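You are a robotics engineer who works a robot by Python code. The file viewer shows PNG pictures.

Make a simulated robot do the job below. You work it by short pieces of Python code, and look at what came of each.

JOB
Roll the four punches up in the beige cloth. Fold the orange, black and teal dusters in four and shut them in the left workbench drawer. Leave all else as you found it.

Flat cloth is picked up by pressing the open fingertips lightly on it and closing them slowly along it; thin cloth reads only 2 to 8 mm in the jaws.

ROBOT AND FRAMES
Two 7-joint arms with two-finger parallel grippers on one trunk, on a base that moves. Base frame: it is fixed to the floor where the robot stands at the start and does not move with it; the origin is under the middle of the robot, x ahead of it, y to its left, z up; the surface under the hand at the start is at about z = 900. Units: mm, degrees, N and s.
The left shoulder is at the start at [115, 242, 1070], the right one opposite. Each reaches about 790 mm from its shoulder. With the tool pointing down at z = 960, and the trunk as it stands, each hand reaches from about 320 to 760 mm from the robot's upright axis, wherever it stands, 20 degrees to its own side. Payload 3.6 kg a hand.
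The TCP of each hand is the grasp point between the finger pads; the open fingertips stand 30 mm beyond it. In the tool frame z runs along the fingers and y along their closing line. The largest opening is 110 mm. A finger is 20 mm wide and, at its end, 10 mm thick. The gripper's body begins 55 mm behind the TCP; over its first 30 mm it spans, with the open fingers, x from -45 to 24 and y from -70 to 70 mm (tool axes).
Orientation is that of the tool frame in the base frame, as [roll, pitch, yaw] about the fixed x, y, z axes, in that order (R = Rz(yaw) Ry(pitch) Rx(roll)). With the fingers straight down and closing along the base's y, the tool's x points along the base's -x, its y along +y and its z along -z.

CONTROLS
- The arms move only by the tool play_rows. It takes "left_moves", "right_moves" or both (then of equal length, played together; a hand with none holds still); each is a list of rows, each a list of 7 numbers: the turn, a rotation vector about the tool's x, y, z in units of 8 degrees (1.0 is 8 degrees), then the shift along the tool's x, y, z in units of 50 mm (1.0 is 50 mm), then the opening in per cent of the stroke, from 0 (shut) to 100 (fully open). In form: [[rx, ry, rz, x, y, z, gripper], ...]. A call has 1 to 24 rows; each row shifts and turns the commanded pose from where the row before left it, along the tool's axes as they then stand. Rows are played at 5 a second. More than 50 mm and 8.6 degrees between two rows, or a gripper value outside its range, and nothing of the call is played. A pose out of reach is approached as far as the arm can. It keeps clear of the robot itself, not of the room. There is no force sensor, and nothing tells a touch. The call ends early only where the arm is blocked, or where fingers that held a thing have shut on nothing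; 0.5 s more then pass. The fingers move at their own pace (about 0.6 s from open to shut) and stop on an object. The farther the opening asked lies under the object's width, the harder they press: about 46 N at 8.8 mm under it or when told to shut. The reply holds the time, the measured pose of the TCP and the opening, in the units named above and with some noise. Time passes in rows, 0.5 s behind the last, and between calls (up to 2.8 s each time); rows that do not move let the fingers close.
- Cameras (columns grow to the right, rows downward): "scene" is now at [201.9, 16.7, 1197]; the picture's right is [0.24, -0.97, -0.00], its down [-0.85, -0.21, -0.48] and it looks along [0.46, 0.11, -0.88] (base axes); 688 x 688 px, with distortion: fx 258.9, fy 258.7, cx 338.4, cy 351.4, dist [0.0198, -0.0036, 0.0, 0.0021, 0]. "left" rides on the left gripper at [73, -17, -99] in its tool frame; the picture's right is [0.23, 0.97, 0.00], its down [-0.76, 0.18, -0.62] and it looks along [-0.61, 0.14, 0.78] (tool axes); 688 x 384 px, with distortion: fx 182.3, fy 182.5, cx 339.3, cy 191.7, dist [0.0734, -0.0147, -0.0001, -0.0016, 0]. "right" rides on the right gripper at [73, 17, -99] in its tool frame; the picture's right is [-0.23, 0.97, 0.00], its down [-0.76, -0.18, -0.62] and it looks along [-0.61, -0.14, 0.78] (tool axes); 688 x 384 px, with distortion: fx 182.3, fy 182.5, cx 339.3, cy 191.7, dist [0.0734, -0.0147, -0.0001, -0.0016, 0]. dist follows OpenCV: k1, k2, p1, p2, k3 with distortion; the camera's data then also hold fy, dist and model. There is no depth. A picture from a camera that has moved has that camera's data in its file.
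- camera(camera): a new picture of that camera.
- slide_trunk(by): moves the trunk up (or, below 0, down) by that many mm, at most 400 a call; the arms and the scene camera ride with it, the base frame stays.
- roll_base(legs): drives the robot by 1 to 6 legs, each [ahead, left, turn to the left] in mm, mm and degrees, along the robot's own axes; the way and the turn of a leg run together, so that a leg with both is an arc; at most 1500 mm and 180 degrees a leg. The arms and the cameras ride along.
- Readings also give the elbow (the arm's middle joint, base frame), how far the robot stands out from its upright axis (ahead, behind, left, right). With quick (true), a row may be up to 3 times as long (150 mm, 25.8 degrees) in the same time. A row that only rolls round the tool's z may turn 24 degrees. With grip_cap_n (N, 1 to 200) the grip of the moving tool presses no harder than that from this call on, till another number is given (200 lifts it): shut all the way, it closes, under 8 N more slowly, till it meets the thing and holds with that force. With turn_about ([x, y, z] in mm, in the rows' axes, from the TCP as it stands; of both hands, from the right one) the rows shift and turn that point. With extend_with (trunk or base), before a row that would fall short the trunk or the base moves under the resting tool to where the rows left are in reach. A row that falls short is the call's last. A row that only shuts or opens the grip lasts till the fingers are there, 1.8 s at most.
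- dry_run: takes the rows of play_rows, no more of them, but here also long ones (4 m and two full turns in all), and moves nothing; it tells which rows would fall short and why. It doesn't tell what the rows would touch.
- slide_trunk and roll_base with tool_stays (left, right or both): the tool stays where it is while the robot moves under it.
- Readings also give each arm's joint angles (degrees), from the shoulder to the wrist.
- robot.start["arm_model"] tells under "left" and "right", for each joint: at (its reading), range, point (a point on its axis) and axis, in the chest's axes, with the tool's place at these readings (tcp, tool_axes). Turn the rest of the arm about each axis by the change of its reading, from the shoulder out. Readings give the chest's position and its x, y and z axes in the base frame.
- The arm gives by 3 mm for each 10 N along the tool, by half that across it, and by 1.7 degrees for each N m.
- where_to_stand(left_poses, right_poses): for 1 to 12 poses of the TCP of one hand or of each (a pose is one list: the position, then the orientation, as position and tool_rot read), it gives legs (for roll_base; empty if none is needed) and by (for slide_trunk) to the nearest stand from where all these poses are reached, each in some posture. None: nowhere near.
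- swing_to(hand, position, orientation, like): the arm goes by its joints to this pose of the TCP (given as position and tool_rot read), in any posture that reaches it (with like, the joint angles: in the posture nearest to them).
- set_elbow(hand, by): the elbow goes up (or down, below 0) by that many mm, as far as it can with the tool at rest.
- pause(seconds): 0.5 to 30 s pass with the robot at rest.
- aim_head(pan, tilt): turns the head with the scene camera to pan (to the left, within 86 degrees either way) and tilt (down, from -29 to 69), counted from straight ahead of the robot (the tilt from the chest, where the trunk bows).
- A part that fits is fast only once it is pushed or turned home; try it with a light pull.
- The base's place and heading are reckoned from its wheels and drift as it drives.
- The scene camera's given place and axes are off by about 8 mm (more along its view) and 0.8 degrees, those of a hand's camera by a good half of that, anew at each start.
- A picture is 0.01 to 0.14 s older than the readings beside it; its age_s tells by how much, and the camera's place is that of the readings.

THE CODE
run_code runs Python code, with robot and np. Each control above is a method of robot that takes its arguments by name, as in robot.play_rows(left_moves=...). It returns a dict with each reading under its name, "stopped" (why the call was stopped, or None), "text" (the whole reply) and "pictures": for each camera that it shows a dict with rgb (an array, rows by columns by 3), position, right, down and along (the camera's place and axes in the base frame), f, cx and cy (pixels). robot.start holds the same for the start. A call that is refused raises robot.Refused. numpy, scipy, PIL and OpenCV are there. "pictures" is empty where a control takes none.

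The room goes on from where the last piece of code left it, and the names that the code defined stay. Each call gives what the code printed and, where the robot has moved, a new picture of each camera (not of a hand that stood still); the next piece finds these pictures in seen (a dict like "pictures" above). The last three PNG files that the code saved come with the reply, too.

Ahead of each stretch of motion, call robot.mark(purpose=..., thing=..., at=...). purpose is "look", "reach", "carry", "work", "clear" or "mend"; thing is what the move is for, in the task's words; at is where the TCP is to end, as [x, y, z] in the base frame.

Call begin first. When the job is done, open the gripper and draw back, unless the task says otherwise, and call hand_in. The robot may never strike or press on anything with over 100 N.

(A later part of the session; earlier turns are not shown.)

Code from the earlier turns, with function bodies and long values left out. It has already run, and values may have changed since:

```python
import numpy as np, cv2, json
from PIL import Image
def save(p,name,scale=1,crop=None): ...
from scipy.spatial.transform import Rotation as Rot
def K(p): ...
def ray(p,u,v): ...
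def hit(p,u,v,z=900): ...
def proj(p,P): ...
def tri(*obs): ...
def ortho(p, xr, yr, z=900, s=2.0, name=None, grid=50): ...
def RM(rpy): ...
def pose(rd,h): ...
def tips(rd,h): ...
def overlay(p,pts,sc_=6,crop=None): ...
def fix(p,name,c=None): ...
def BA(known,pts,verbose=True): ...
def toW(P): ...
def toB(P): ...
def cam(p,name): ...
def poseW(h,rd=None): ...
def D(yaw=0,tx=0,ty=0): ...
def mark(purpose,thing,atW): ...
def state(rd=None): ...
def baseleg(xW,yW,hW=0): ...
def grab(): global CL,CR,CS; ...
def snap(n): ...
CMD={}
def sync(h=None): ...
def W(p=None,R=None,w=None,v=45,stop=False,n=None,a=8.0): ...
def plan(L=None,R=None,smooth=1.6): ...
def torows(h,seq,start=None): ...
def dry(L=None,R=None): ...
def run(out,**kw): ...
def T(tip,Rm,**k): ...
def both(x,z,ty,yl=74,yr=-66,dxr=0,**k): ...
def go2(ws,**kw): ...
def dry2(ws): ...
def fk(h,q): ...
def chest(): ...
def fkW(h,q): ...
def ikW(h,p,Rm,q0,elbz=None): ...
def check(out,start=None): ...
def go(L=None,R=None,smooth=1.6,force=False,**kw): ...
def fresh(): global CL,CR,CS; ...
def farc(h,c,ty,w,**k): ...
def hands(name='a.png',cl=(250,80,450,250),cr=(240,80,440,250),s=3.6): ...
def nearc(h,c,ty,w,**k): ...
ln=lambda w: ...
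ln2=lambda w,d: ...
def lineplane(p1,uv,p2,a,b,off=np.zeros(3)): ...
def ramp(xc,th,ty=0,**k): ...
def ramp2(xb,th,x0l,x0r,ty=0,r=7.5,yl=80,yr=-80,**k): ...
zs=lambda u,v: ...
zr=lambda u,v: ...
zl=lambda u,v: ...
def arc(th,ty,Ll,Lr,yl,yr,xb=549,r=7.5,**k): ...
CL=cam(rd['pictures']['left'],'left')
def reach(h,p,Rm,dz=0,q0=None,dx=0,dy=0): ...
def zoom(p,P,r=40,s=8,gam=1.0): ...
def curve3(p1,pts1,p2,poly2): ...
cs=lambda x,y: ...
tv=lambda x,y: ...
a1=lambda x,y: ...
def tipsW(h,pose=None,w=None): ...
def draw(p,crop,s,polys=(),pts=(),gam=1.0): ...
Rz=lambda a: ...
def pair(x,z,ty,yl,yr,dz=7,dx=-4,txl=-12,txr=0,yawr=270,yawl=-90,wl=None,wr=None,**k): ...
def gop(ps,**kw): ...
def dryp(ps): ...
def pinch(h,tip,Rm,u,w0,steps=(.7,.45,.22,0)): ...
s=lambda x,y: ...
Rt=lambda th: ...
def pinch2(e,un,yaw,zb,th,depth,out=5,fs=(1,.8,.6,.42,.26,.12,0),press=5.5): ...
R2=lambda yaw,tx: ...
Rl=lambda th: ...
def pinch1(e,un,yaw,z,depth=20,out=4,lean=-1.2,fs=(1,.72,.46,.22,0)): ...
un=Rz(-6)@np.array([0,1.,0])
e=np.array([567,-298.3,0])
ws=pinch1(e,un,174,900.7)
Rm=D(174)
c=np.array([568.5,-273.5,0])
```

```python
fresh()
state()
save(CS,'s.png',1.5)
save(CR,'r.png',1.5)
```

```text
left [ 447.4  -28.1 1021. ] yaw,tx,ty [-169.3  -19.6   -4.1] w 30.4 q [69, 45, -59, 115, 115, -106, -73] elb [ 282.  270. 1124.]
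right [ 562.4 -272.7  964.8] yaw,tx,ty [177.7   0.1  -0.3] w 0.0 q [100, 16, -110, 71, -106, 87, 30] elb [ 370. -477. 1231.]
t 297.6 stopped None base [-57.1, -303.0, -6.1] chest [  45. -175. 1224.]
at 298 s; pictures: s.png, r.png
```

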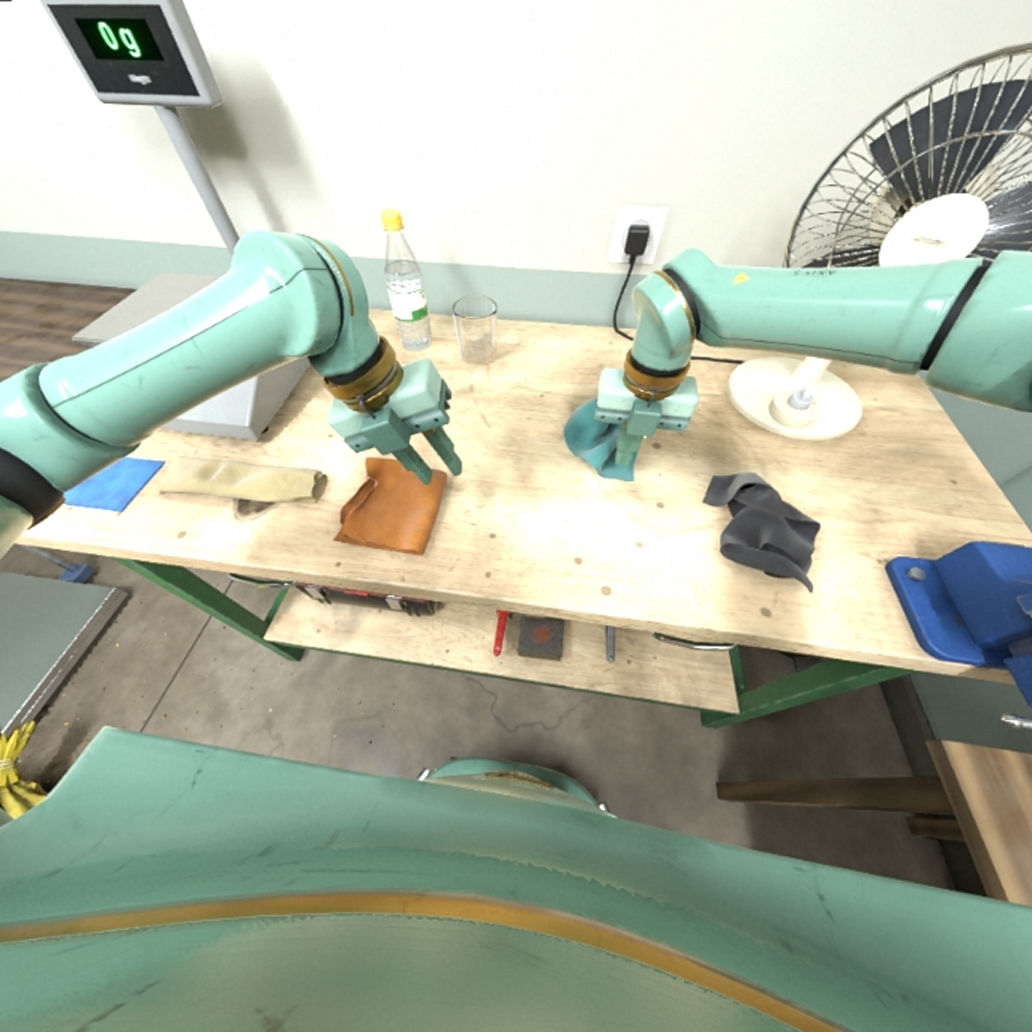

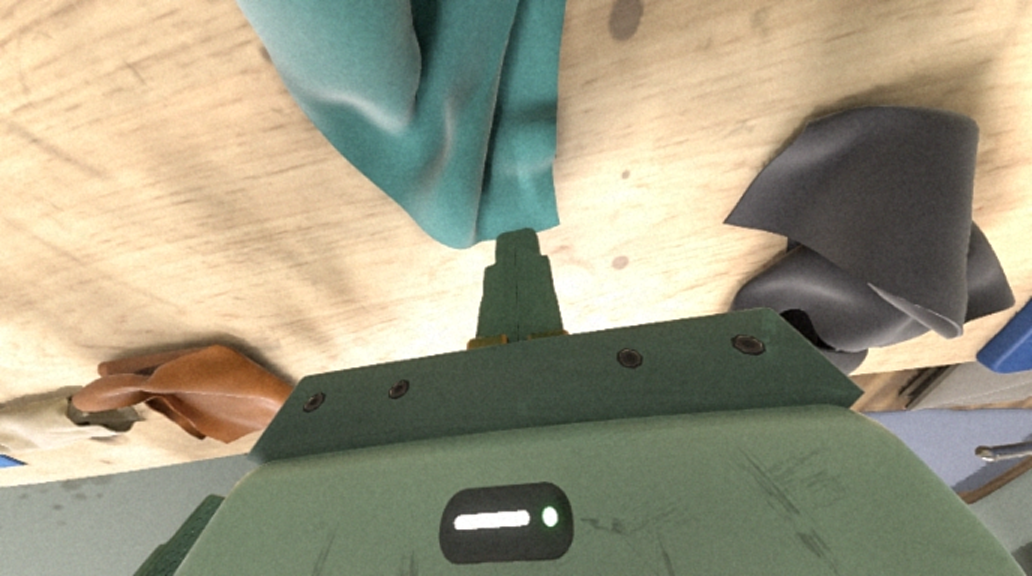

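```python
save(CR,'r.png',4,crop=(150,0,450,200))
save(CS,'s.png',6,crop=(360,240,560,400))
save(CL,'l.png',1.5)
```

```text
at 298 s; pictures: r.png, s.png, l.png
```

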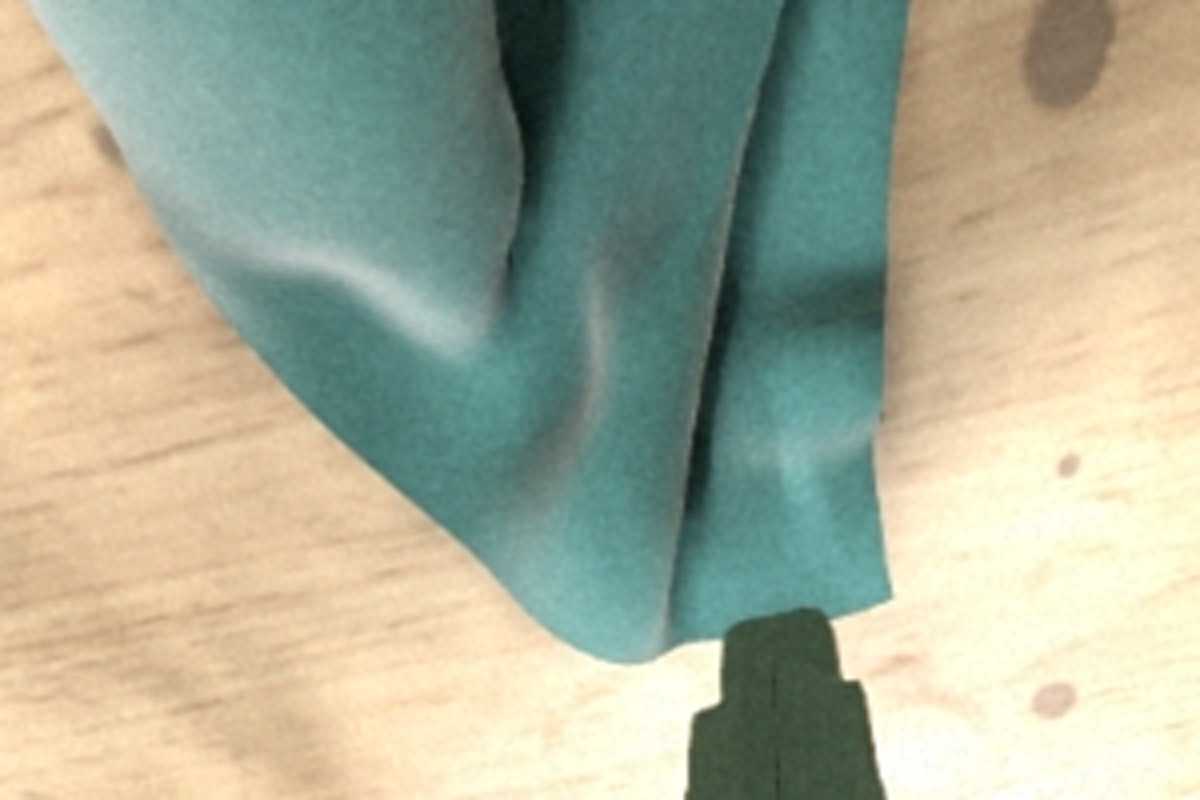

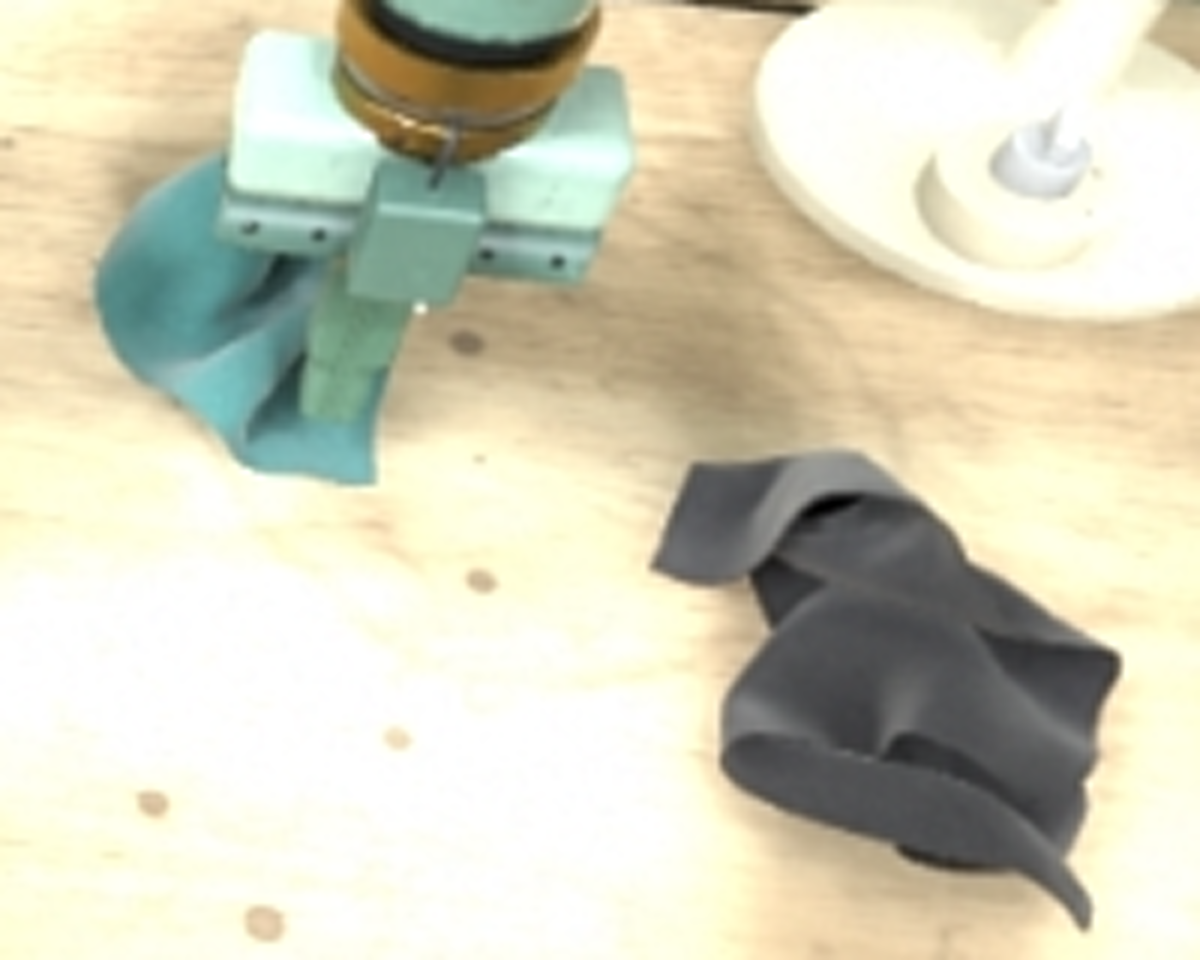

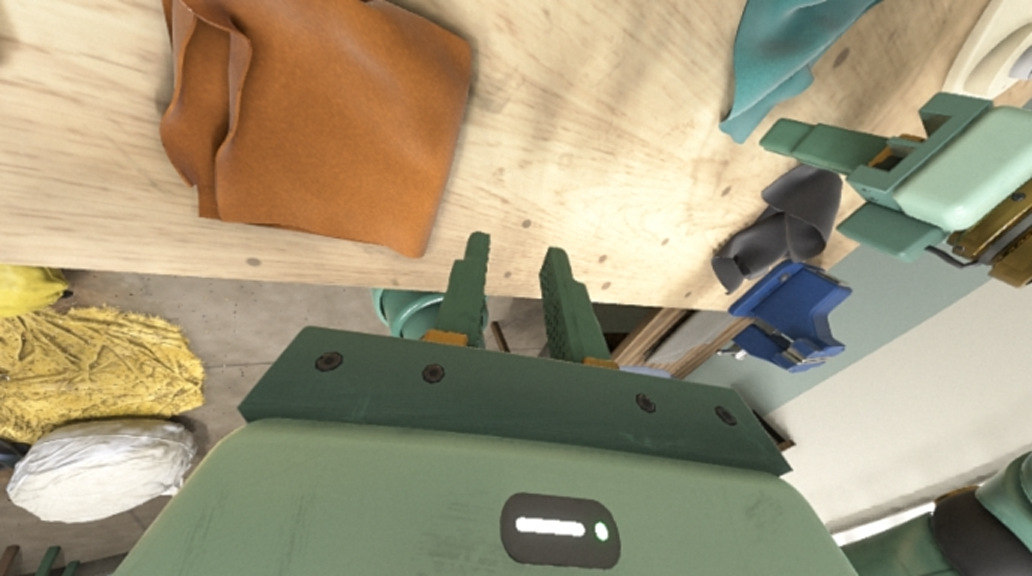

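```python
ortho(CR,(535,680),(-325,-205),z=903.6,s=7,name='o.png',grid=10)
for uv in [(890,597),(875,450),(883,415),(885,280),(668,640),(690,500),(630,660)]:
    print(uv,hit(CR,150+uv[0]/4-0.5,uv[1]/4-0.5,903.6).round(1))
print(robot.start['arm_model']['right'].keys() if hasattr(robot.start['arm_model']['right'],'keys') else '')
print([j['range'] for j in robot.start['arm_model']['right']['joints']] if 'joints' in robot.start['arm_model']['right'] else '')
print(CMD['right'][0],poseW('right')[0])
```

```text
(890, 597) [ 553.8 -295.6  903.6]
(875, 450) [ 586.2 -297.4  903.6]
(883, 415) [ 592.1 -299.9  903.6]
(885, 280) [ 613.3 -303.5  903.6]
(668, 640) [ 556.6 -242.1  903.6]
(690, 500) [ 586.6 -257.9  903.6]
(630, 660) [ 553.8 -231.2  903.6]
dict_keys(['at', 'range', 'point', 'axis', 'slides', 'tcp', 'tool_axes'])

[ 563. -272.  965.] [ 562.4 -272.7  964.8]
at 298 s; pictures: o.png
```

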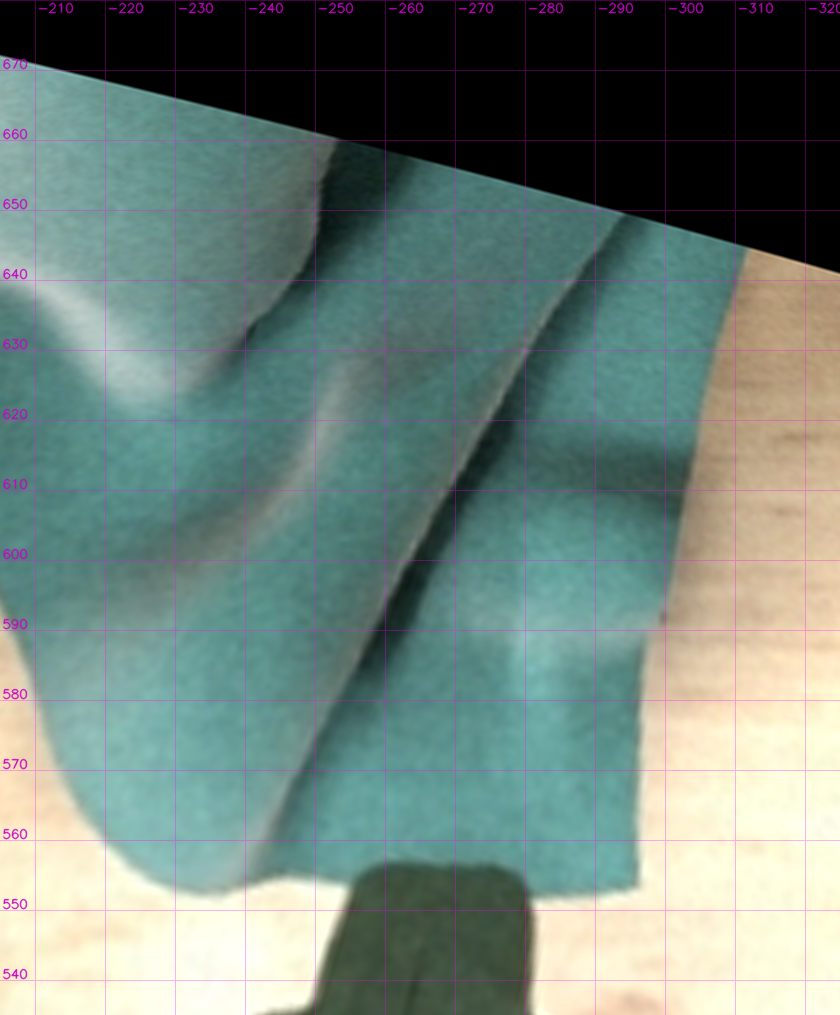

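```python
mark('reach','teal duster corner',[586.5,-289.5,931])
go(R=[T([580,-286,937],D(240),w=40),T([586.5,-289.5,920],D(263.5),w=43)])
fresh()
save(draw(CR,(200,0,500,230),4,polys=[np.c_[t[:,:2],np.full(4,903.6)] for t in tipsW('right')]),'r.png')
ortho(CR,(535,680),(-325,-205),z=903.6,s=7,name='o.png',grid=10)
print([t.round(1).tolist() for t in tipsW('right')])
```

```text
right [ 586.7 -290.4  950.3] err [ 0.2 -0.9  0.3] rot 0.2 w 43.0 rows 11 q [100, 13, -114, 62, -100, 85, -63]
[[[609.1, -283.0, 920.2], [606.8, -302.8, 920.3], [616.8, -303.9, 920.3], [619.0, -284.1, 920.2]], [[566.3, -278.2, 920.3], [564.1, -298.0, 920.4], [554.2, -296.9, 920.4], [556.4, -277.1, 920.3]]]
at 300 s; pictures: scene, right, r.png, o.png
```

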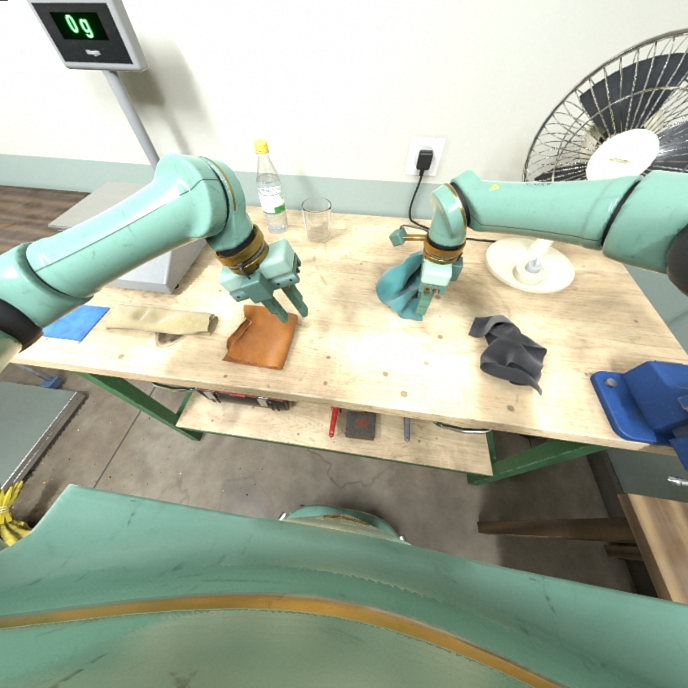

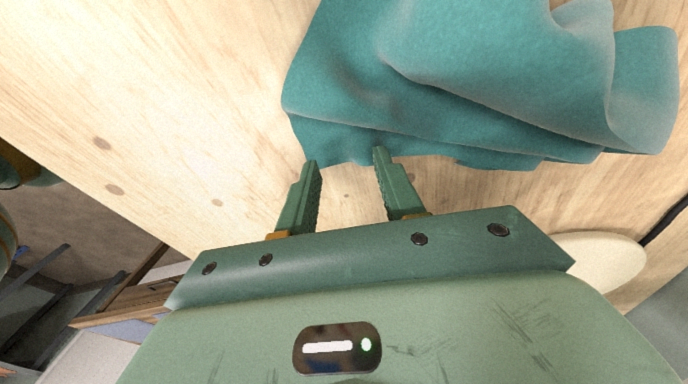

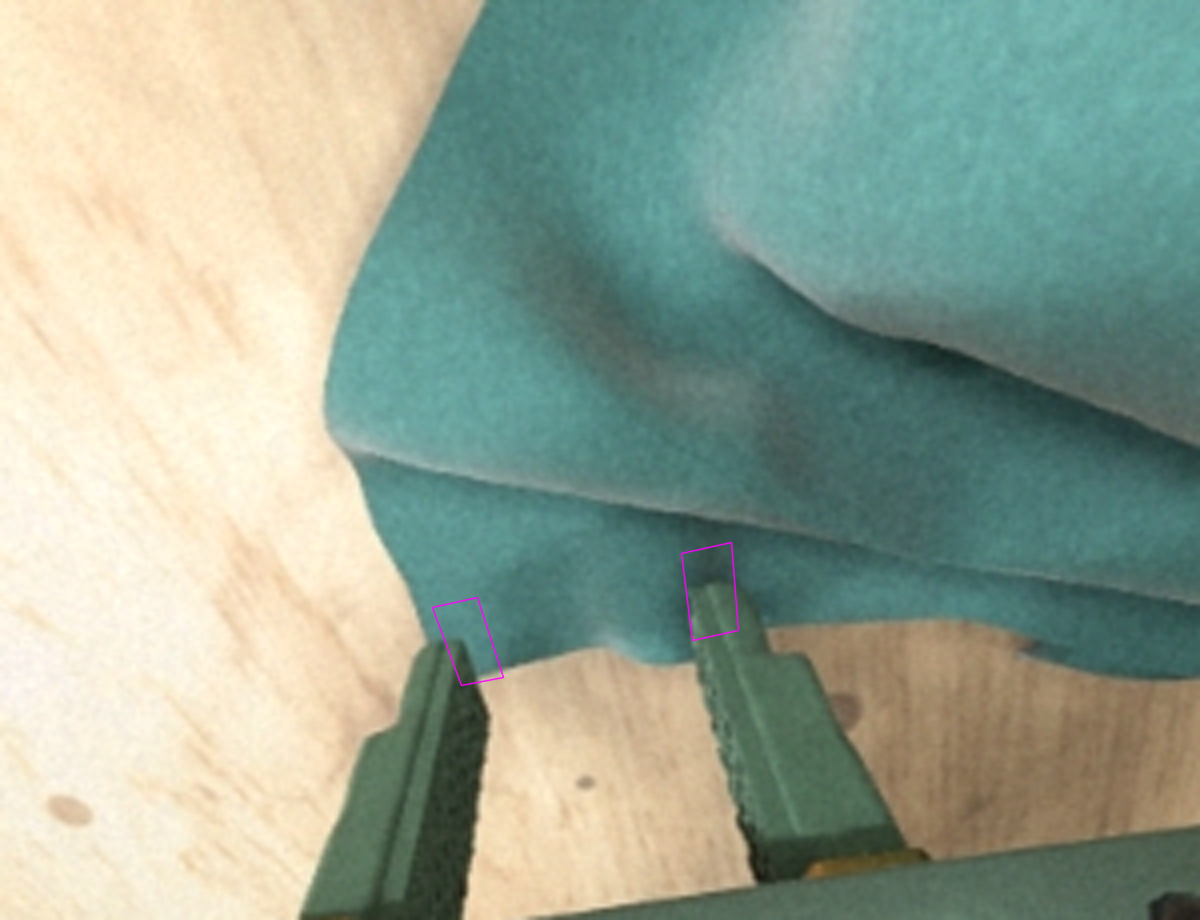

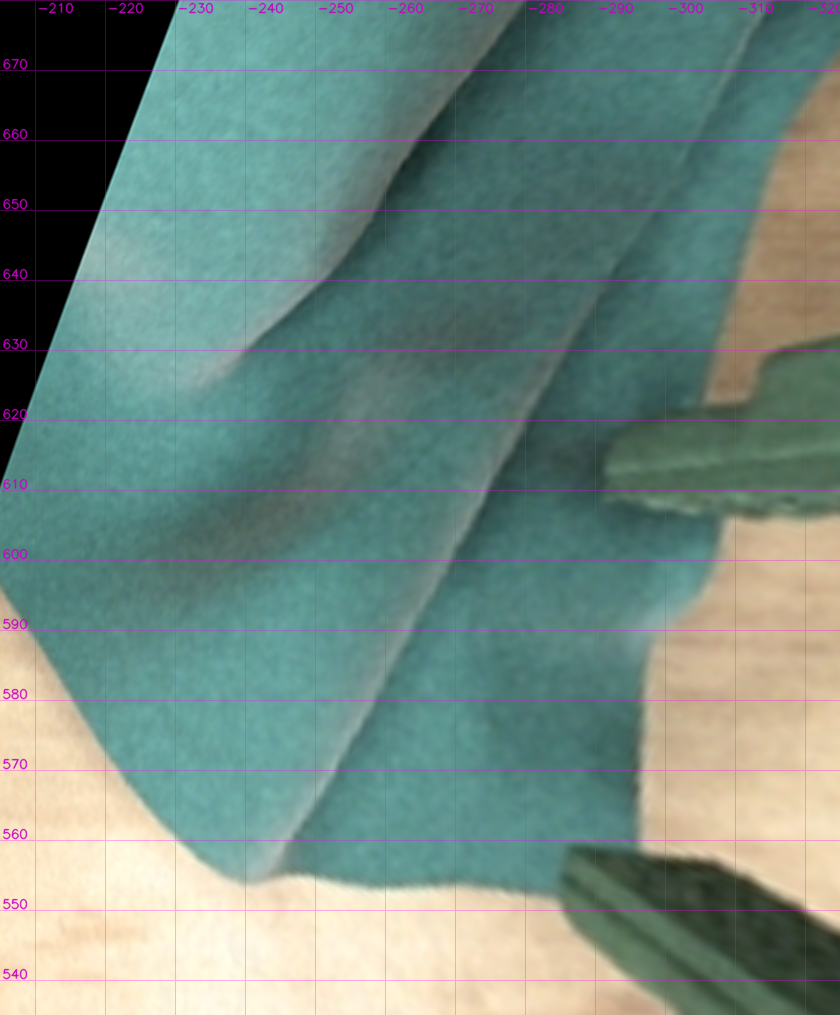

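```python
Rm=D(263.5); c=np.array([586.5,-288.3])
go(R=[T([*c,907],Rm,n=1),T([*c,901.2],Rm,n=1),W(n=1)]+[W(w=w,n=1) for w in (38,33,28,23,18,13,7,0)]+[W(n=2)])
fresh()
save(CR,'r.png',5,crop=(250,80,450,230))
state()
```

```text
right [ 587.2 -289.   933.7] err [ 0.7 -0.7  2.5] rot 0.3 w 2.4 rows 13 q [98, 13, -114, 61, -101, 83, -62]
left [ 447.2  -28.1 1021. ] yaw,tx,ty [-169.3  -19.6   -4.1] w 30.4 q [69, 45, -59, 115, 115, -106, -73] elb [ 282.  270. 1124.]
right [ 587.2 -289.   933.7] yaw,tx,ty [-96.6   0.1  -0.3] w 2.4 q [98, 13, -114, 61, -101, 83, -62] elb [ 372. -462. 1217.]
t 304.6 stopped None base [-57.0, -303.0, -6.1] chest [  44. -175. 1224.]
at 305 s; pictures: scene, right, r.png
```

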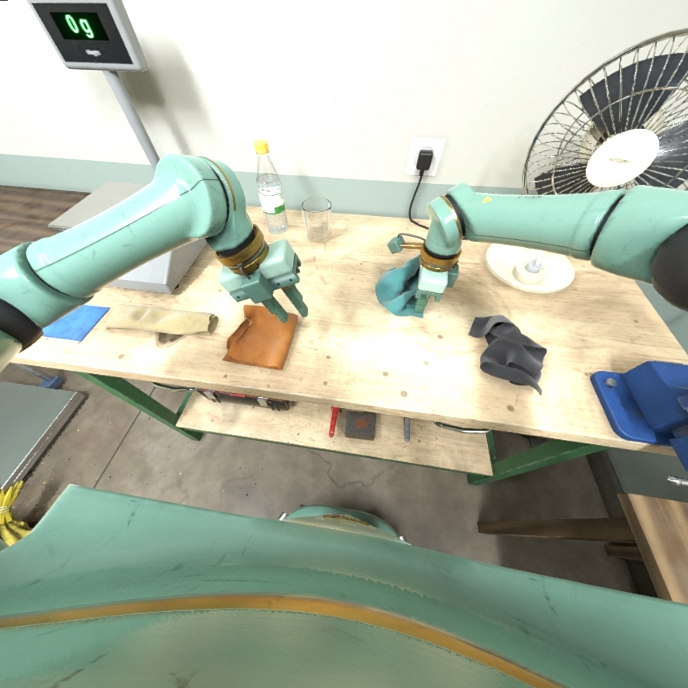

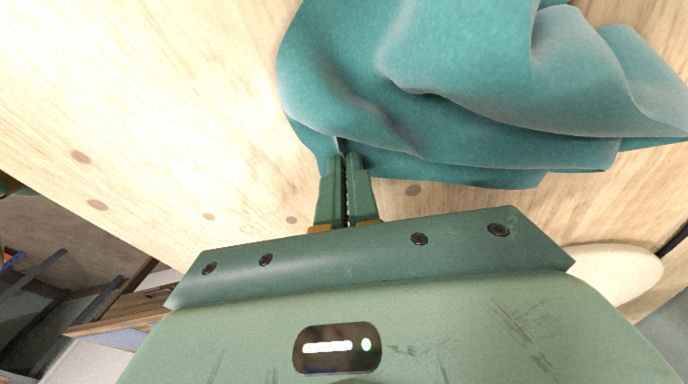

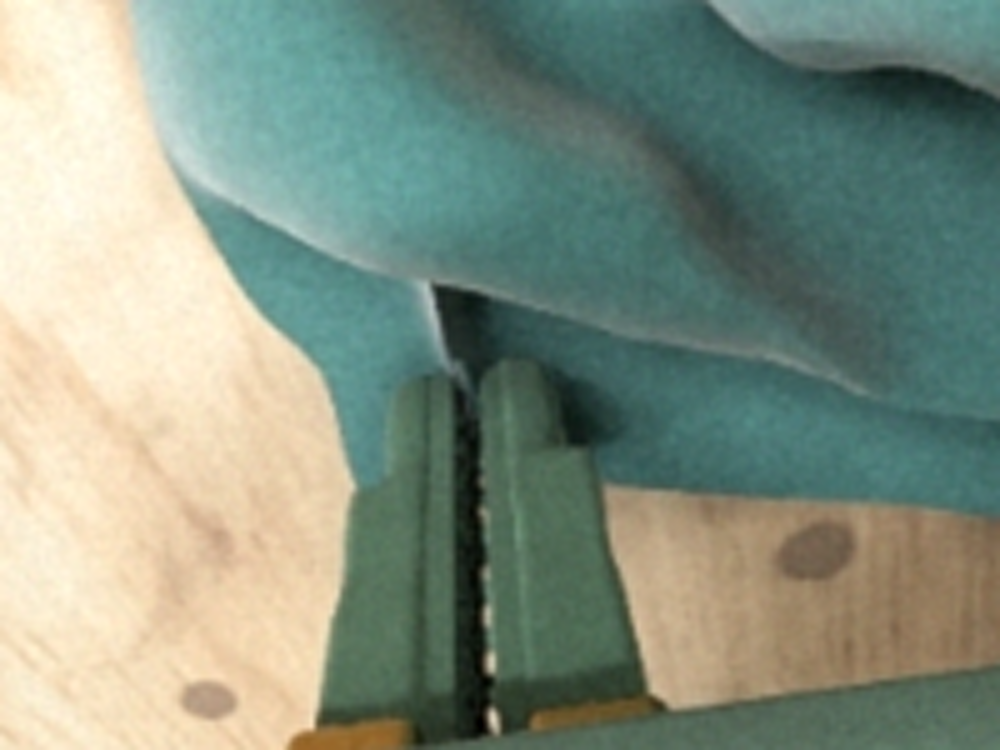

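```python
RLg=Rz(-8)@D(-90,-80)
Lw=[T([455,-45,1030],Rz(-4)@D(-150,-30),w=35),T([475,-55,1075],Rz(-6)@D(-118,-55),w=40),T([490,-70,1110],RLg,w=40)]
Rw=[T([575,-286,1010],D(265)),T([525,-273,1190],D(268)),T([475,-260,1330],D(270))]
out=plan(Lw,Rw); print(len(out['left']),check(out))
print(reach('left',Lw[-1]['p'],RLg))
print(reach('right',Rw[-1]['p'],D(270)))
```

```text
13 True
(array([ 59.,  45., -46.,  89., 161., -83., -47.]), 0.0, array([ 265.,  270., 1093.]))
(array([ 146.,   10., -113.,   59.,  -91.,  134.,  -93.]), 0.0, array([ 273., -443., 1453.]))
at 305 s; pictures: scene
```

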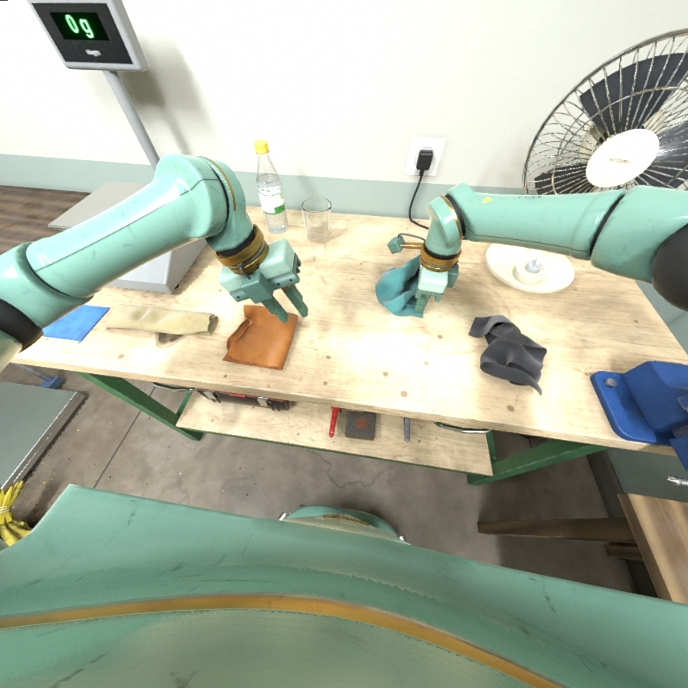

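```python
mark('work','teal duster',[475,-260,1360])
go(L=Lw,R=Rw)
robot.pause(seconds=1.0)
fresh()
save(CS,'s.png',3,crop=(250,60,560,400))
save(CL,'l.png',2)
save(CR,'r.png',2)
```

```text
left [ 494.   -40.6 1115. ] err [-0.1  0.2 -0.2] rot 0.3 w 39.4 rows 13 q [58, 44, -43, 90, 159, -84, -45]
right [ 473.8 -260.3 1361. ] err [-1.2 -0.3  1. ] rot 0.4 w 2.4 rows 13 q [147, 10, -113, 60, -91, 133, -92]
at 310 s; pictures: scene, right, left, s.png, l.png, r.png
```

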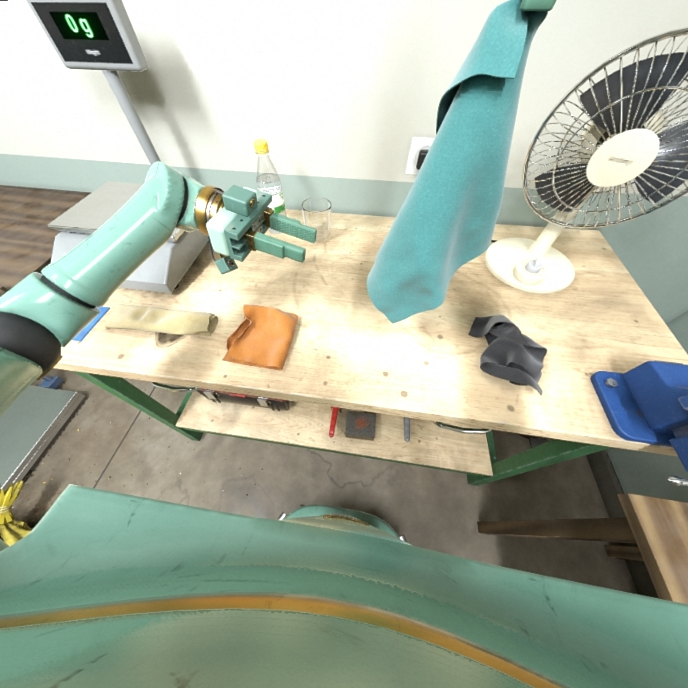

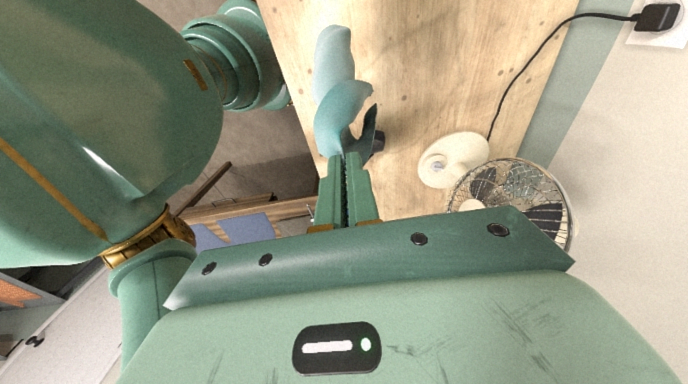

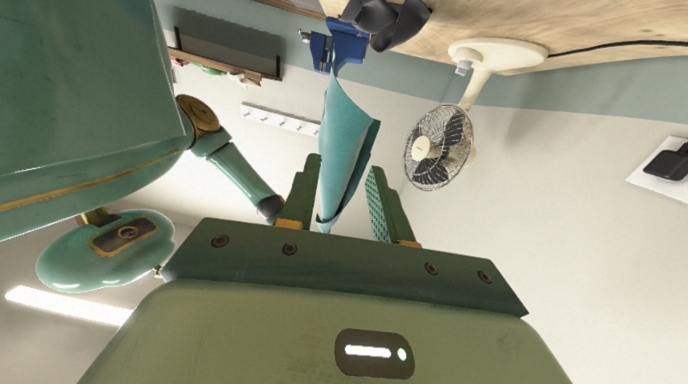

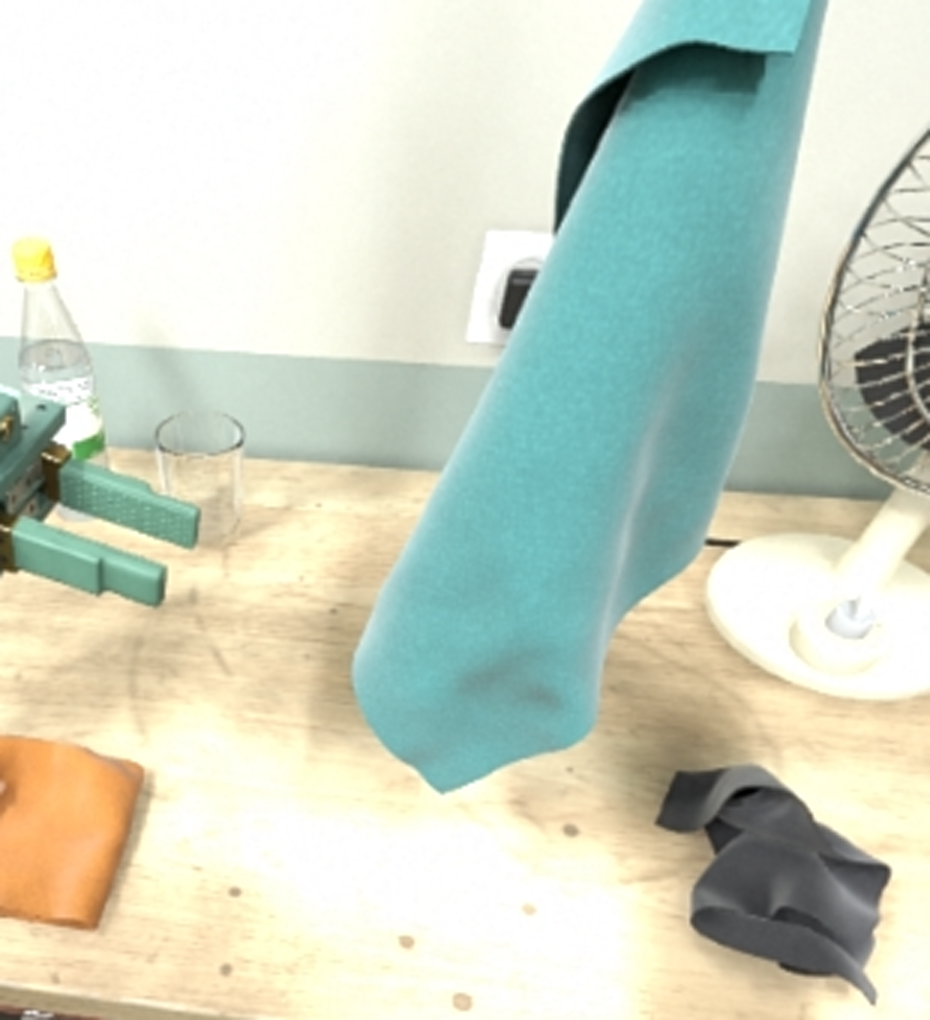

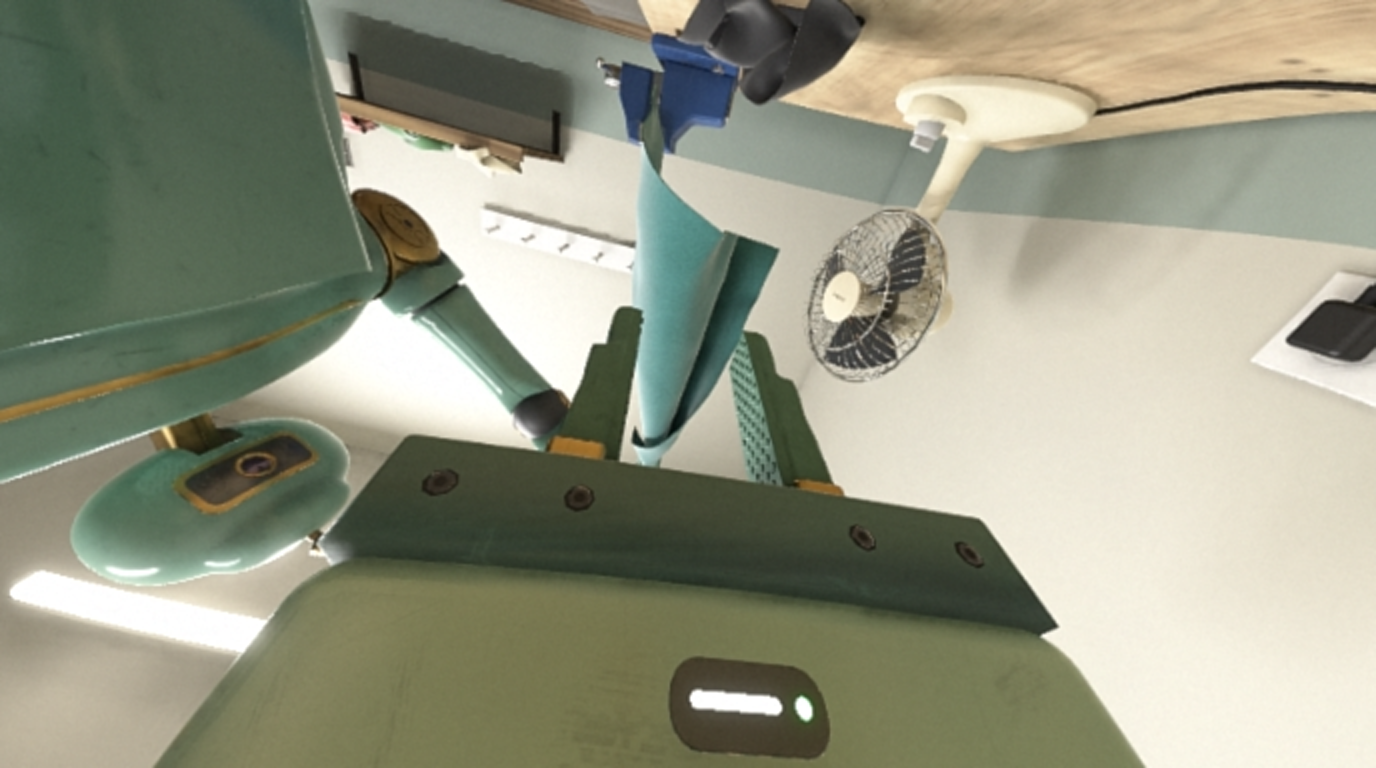

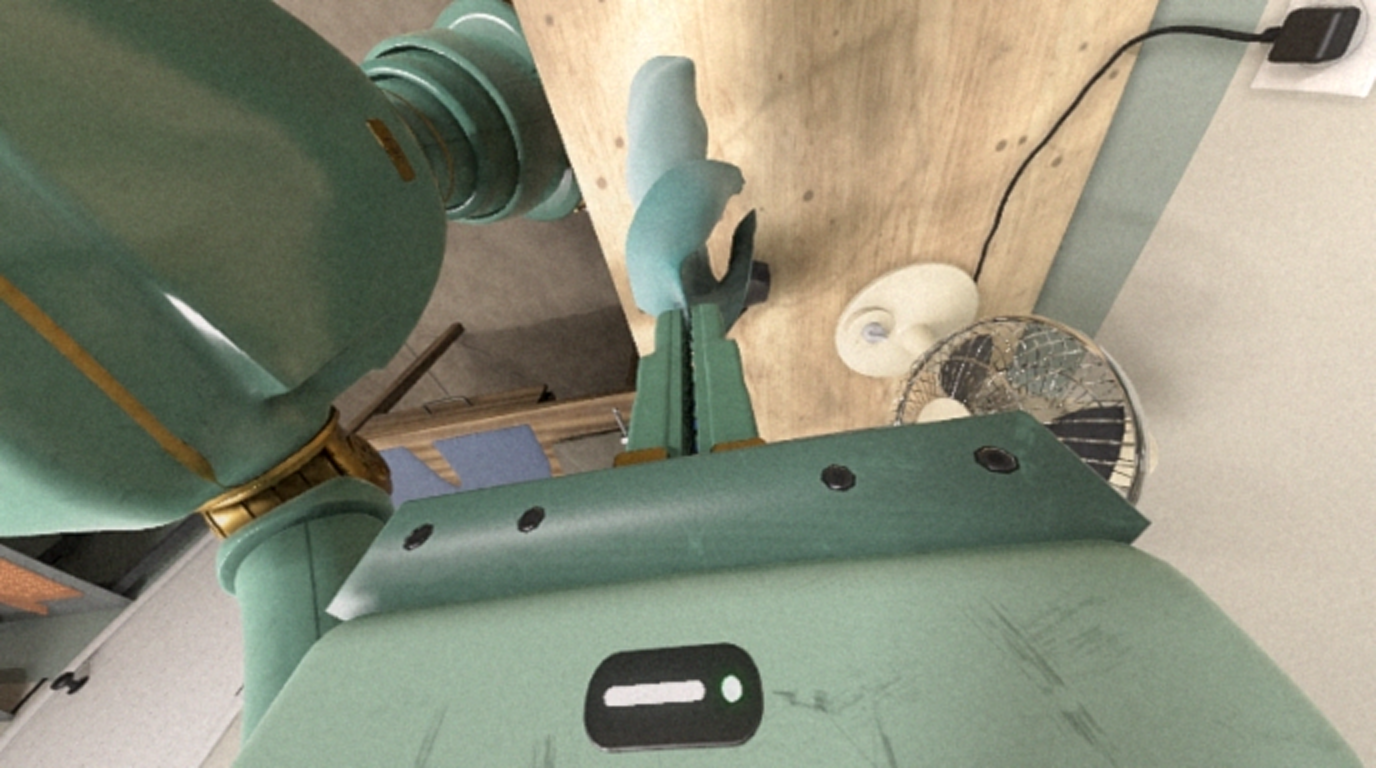

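```python
print(robot.start['arm_model']['right']['range'],robot.start['arm_model']['left']['range'])
TH1=(CS,CL,CR)
save(draw(CL,(290,30,410,240),6,gam=0.7),'l.png')
save(draw(CR,(295,15,405,185),7,gam=0.6),'r.png')
save(draw(CS,(410,-10,570,150),6,gam=0.8),'s.png')
```

```text
[[-66.0, 170.0], [-23.0, 147.0], [-147.0, 147.0], [2.0, 144.0], [-164.0, 164.0], [-164.0, 164.0], [-172.0, 172.0]] [[-66.0, 170.0], [-23.0, 147.0], [-147.0, 147.0], [2.0, 144.0], [-164.0, 164.0], [-164.0, 164.0], [-172.0, 172.0]]
at 310 s; pictures: l.png, r.png, s.png
```

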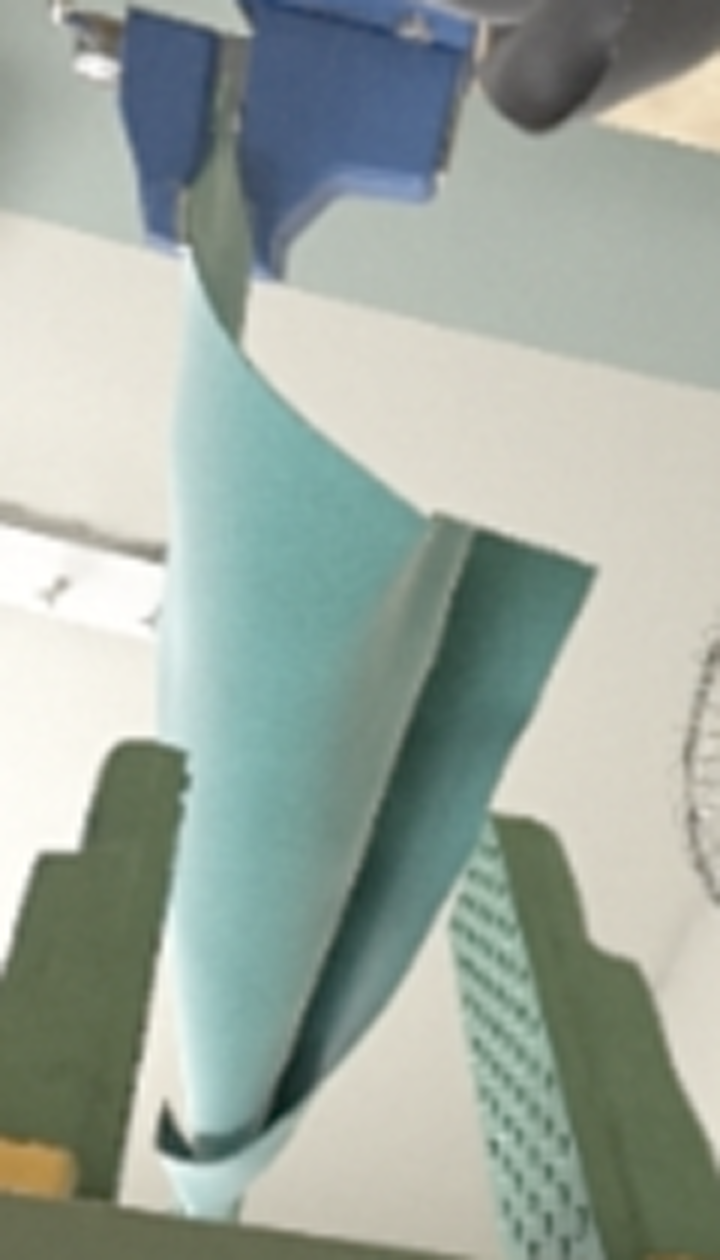

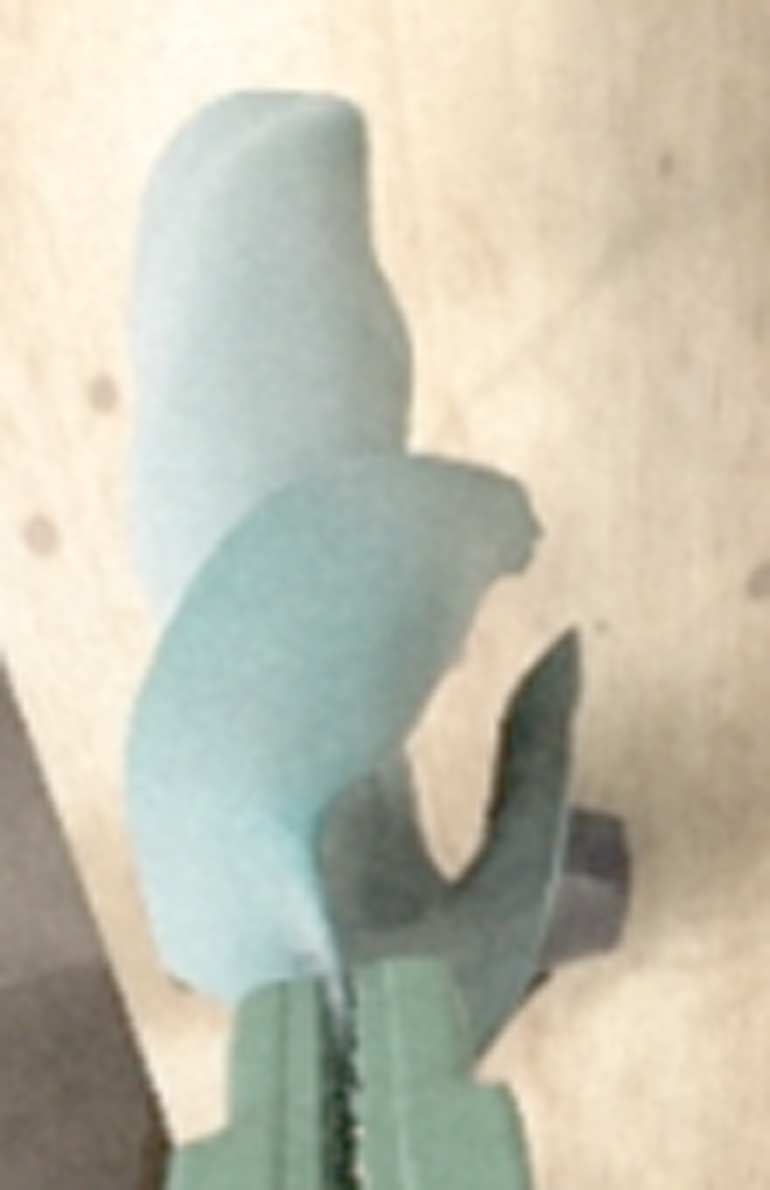

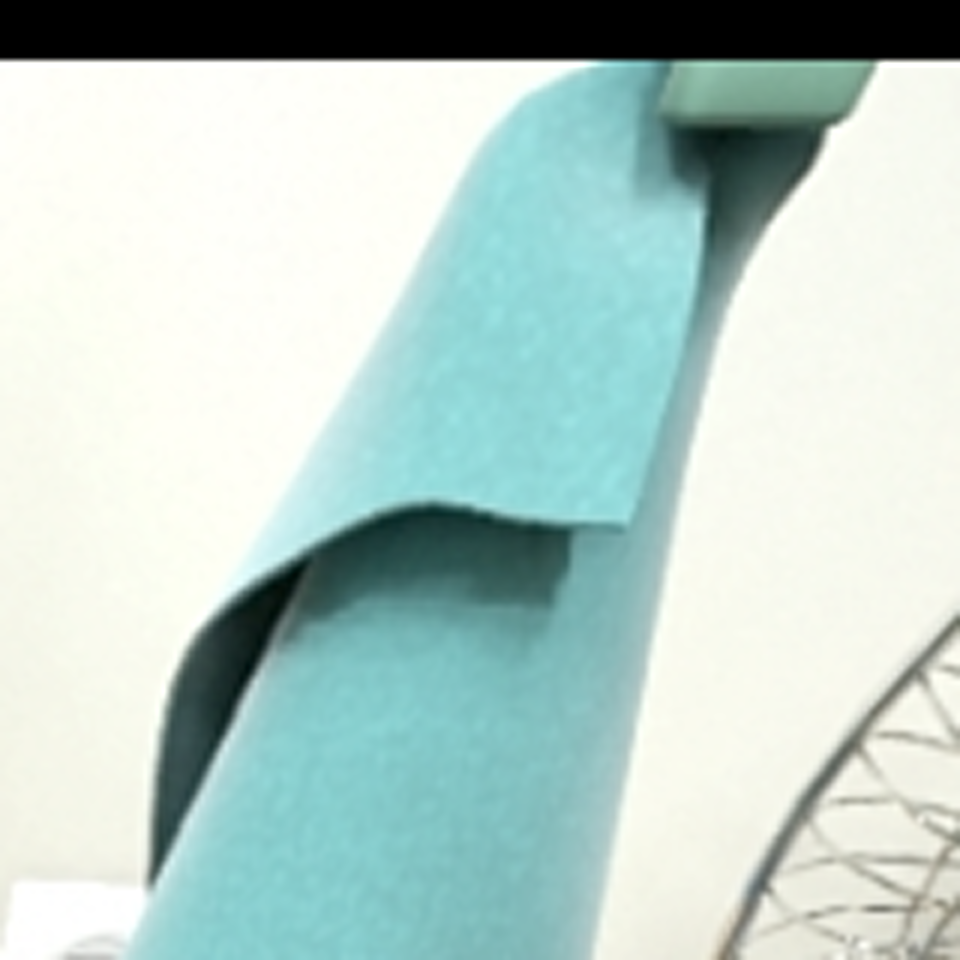

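```python
fl=lambda u,v:(CL,290+u/6-0.5,30+v/6-0.5)
fr=lambda u,v:(CR,295+u/7-0.5,15+v/7-0.5)
fs_=lambda u,v:(CS,410+u/6-0.5,-10+v/6-0.5)
print('B',tri(fl(597,568),fr(577,628)))
print('C',tri(fl(435,512),fr(525,570)),tri(fl(470,520),fr(525,570)),tri(fl(470,520),fr(540,530)))
print('A',tri(fl(163,1098),fs_(627,527)))
print('bottom',tri(fl(225,135),(CS,250+443/3,60+793/3)),tri(fl(235,110),(CS,250+443/3,60+793/3)))
print('leftfold',tri(fl(187,245),(CS,250+358/3,60+690/3)),tri(fl(187,245),fr(330,95)))
print('rightfold',tri(fl(435,512),(CS,250+703/3,60+555/3)),tri(fl(470,520),(CS,250+703/3,60+555/3)))
for p in (CS,CL,CR): print(toW(p['position']).round(0))
```

```text
B (array([ 540.3, -287.3, 1085.7]), [7.5, 7.5])
C (array([ 509. , -272.6, 1082. ]), [12.4, 12.4]) (array([ 514.2, -272.9, 1081.4]), [7.3, 7.3]) (array([ 516.4, -265. , 1081.2]), [9.9, 9.9])
A (array([ 453. , -260.3, 1295.7]), [3.2, 3.2])
bottom (array([ 433.5, -223.1, 1018.1]), [1.3, 1.3]) (array([ 435.5, -223.4, 1014.3]), [2.2, 2.2])
leftfold (array([ 450.1, -167.1, 1052.5]), [15.2, 15.2]) (array([ 466.3, -167.8, 1041.7]), [26.4, 26.4])
rightfold (array([ 508.5, -329.9, 1101.3]), [19.6, 19.6]) (array([ 518.9, -333.6, 1098.7]), [16.4, 16.4])
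[ 190.  -19. 1351.]
[ 508.  253. 1057.]
[ 529.   -5. 1457.]
at 310 s; pictures: none, as the robot has not moved
```

```python
fresh()
save(draw(CL,(290,30,410,240),6,gam=0.7),'l.png')
save(draw(CR,(295,15,405,185),7,gam=0.6),'r.png')
save(draw(CS,(350,-10,570,340),3,gam=0.8),'s.png')
print([ (p['position'].round(0),p.get('age_s')) for p in (CS,CL,CR)])
```

```text
[(array([ 147., -168., 1351.]), 0.096), (array([ 491.,   71., 1057.]), 0.091), (array([ 486., -188., 1457.]), 0.082)]
at 312 s; pictures: l.png, r.png, s.png
```

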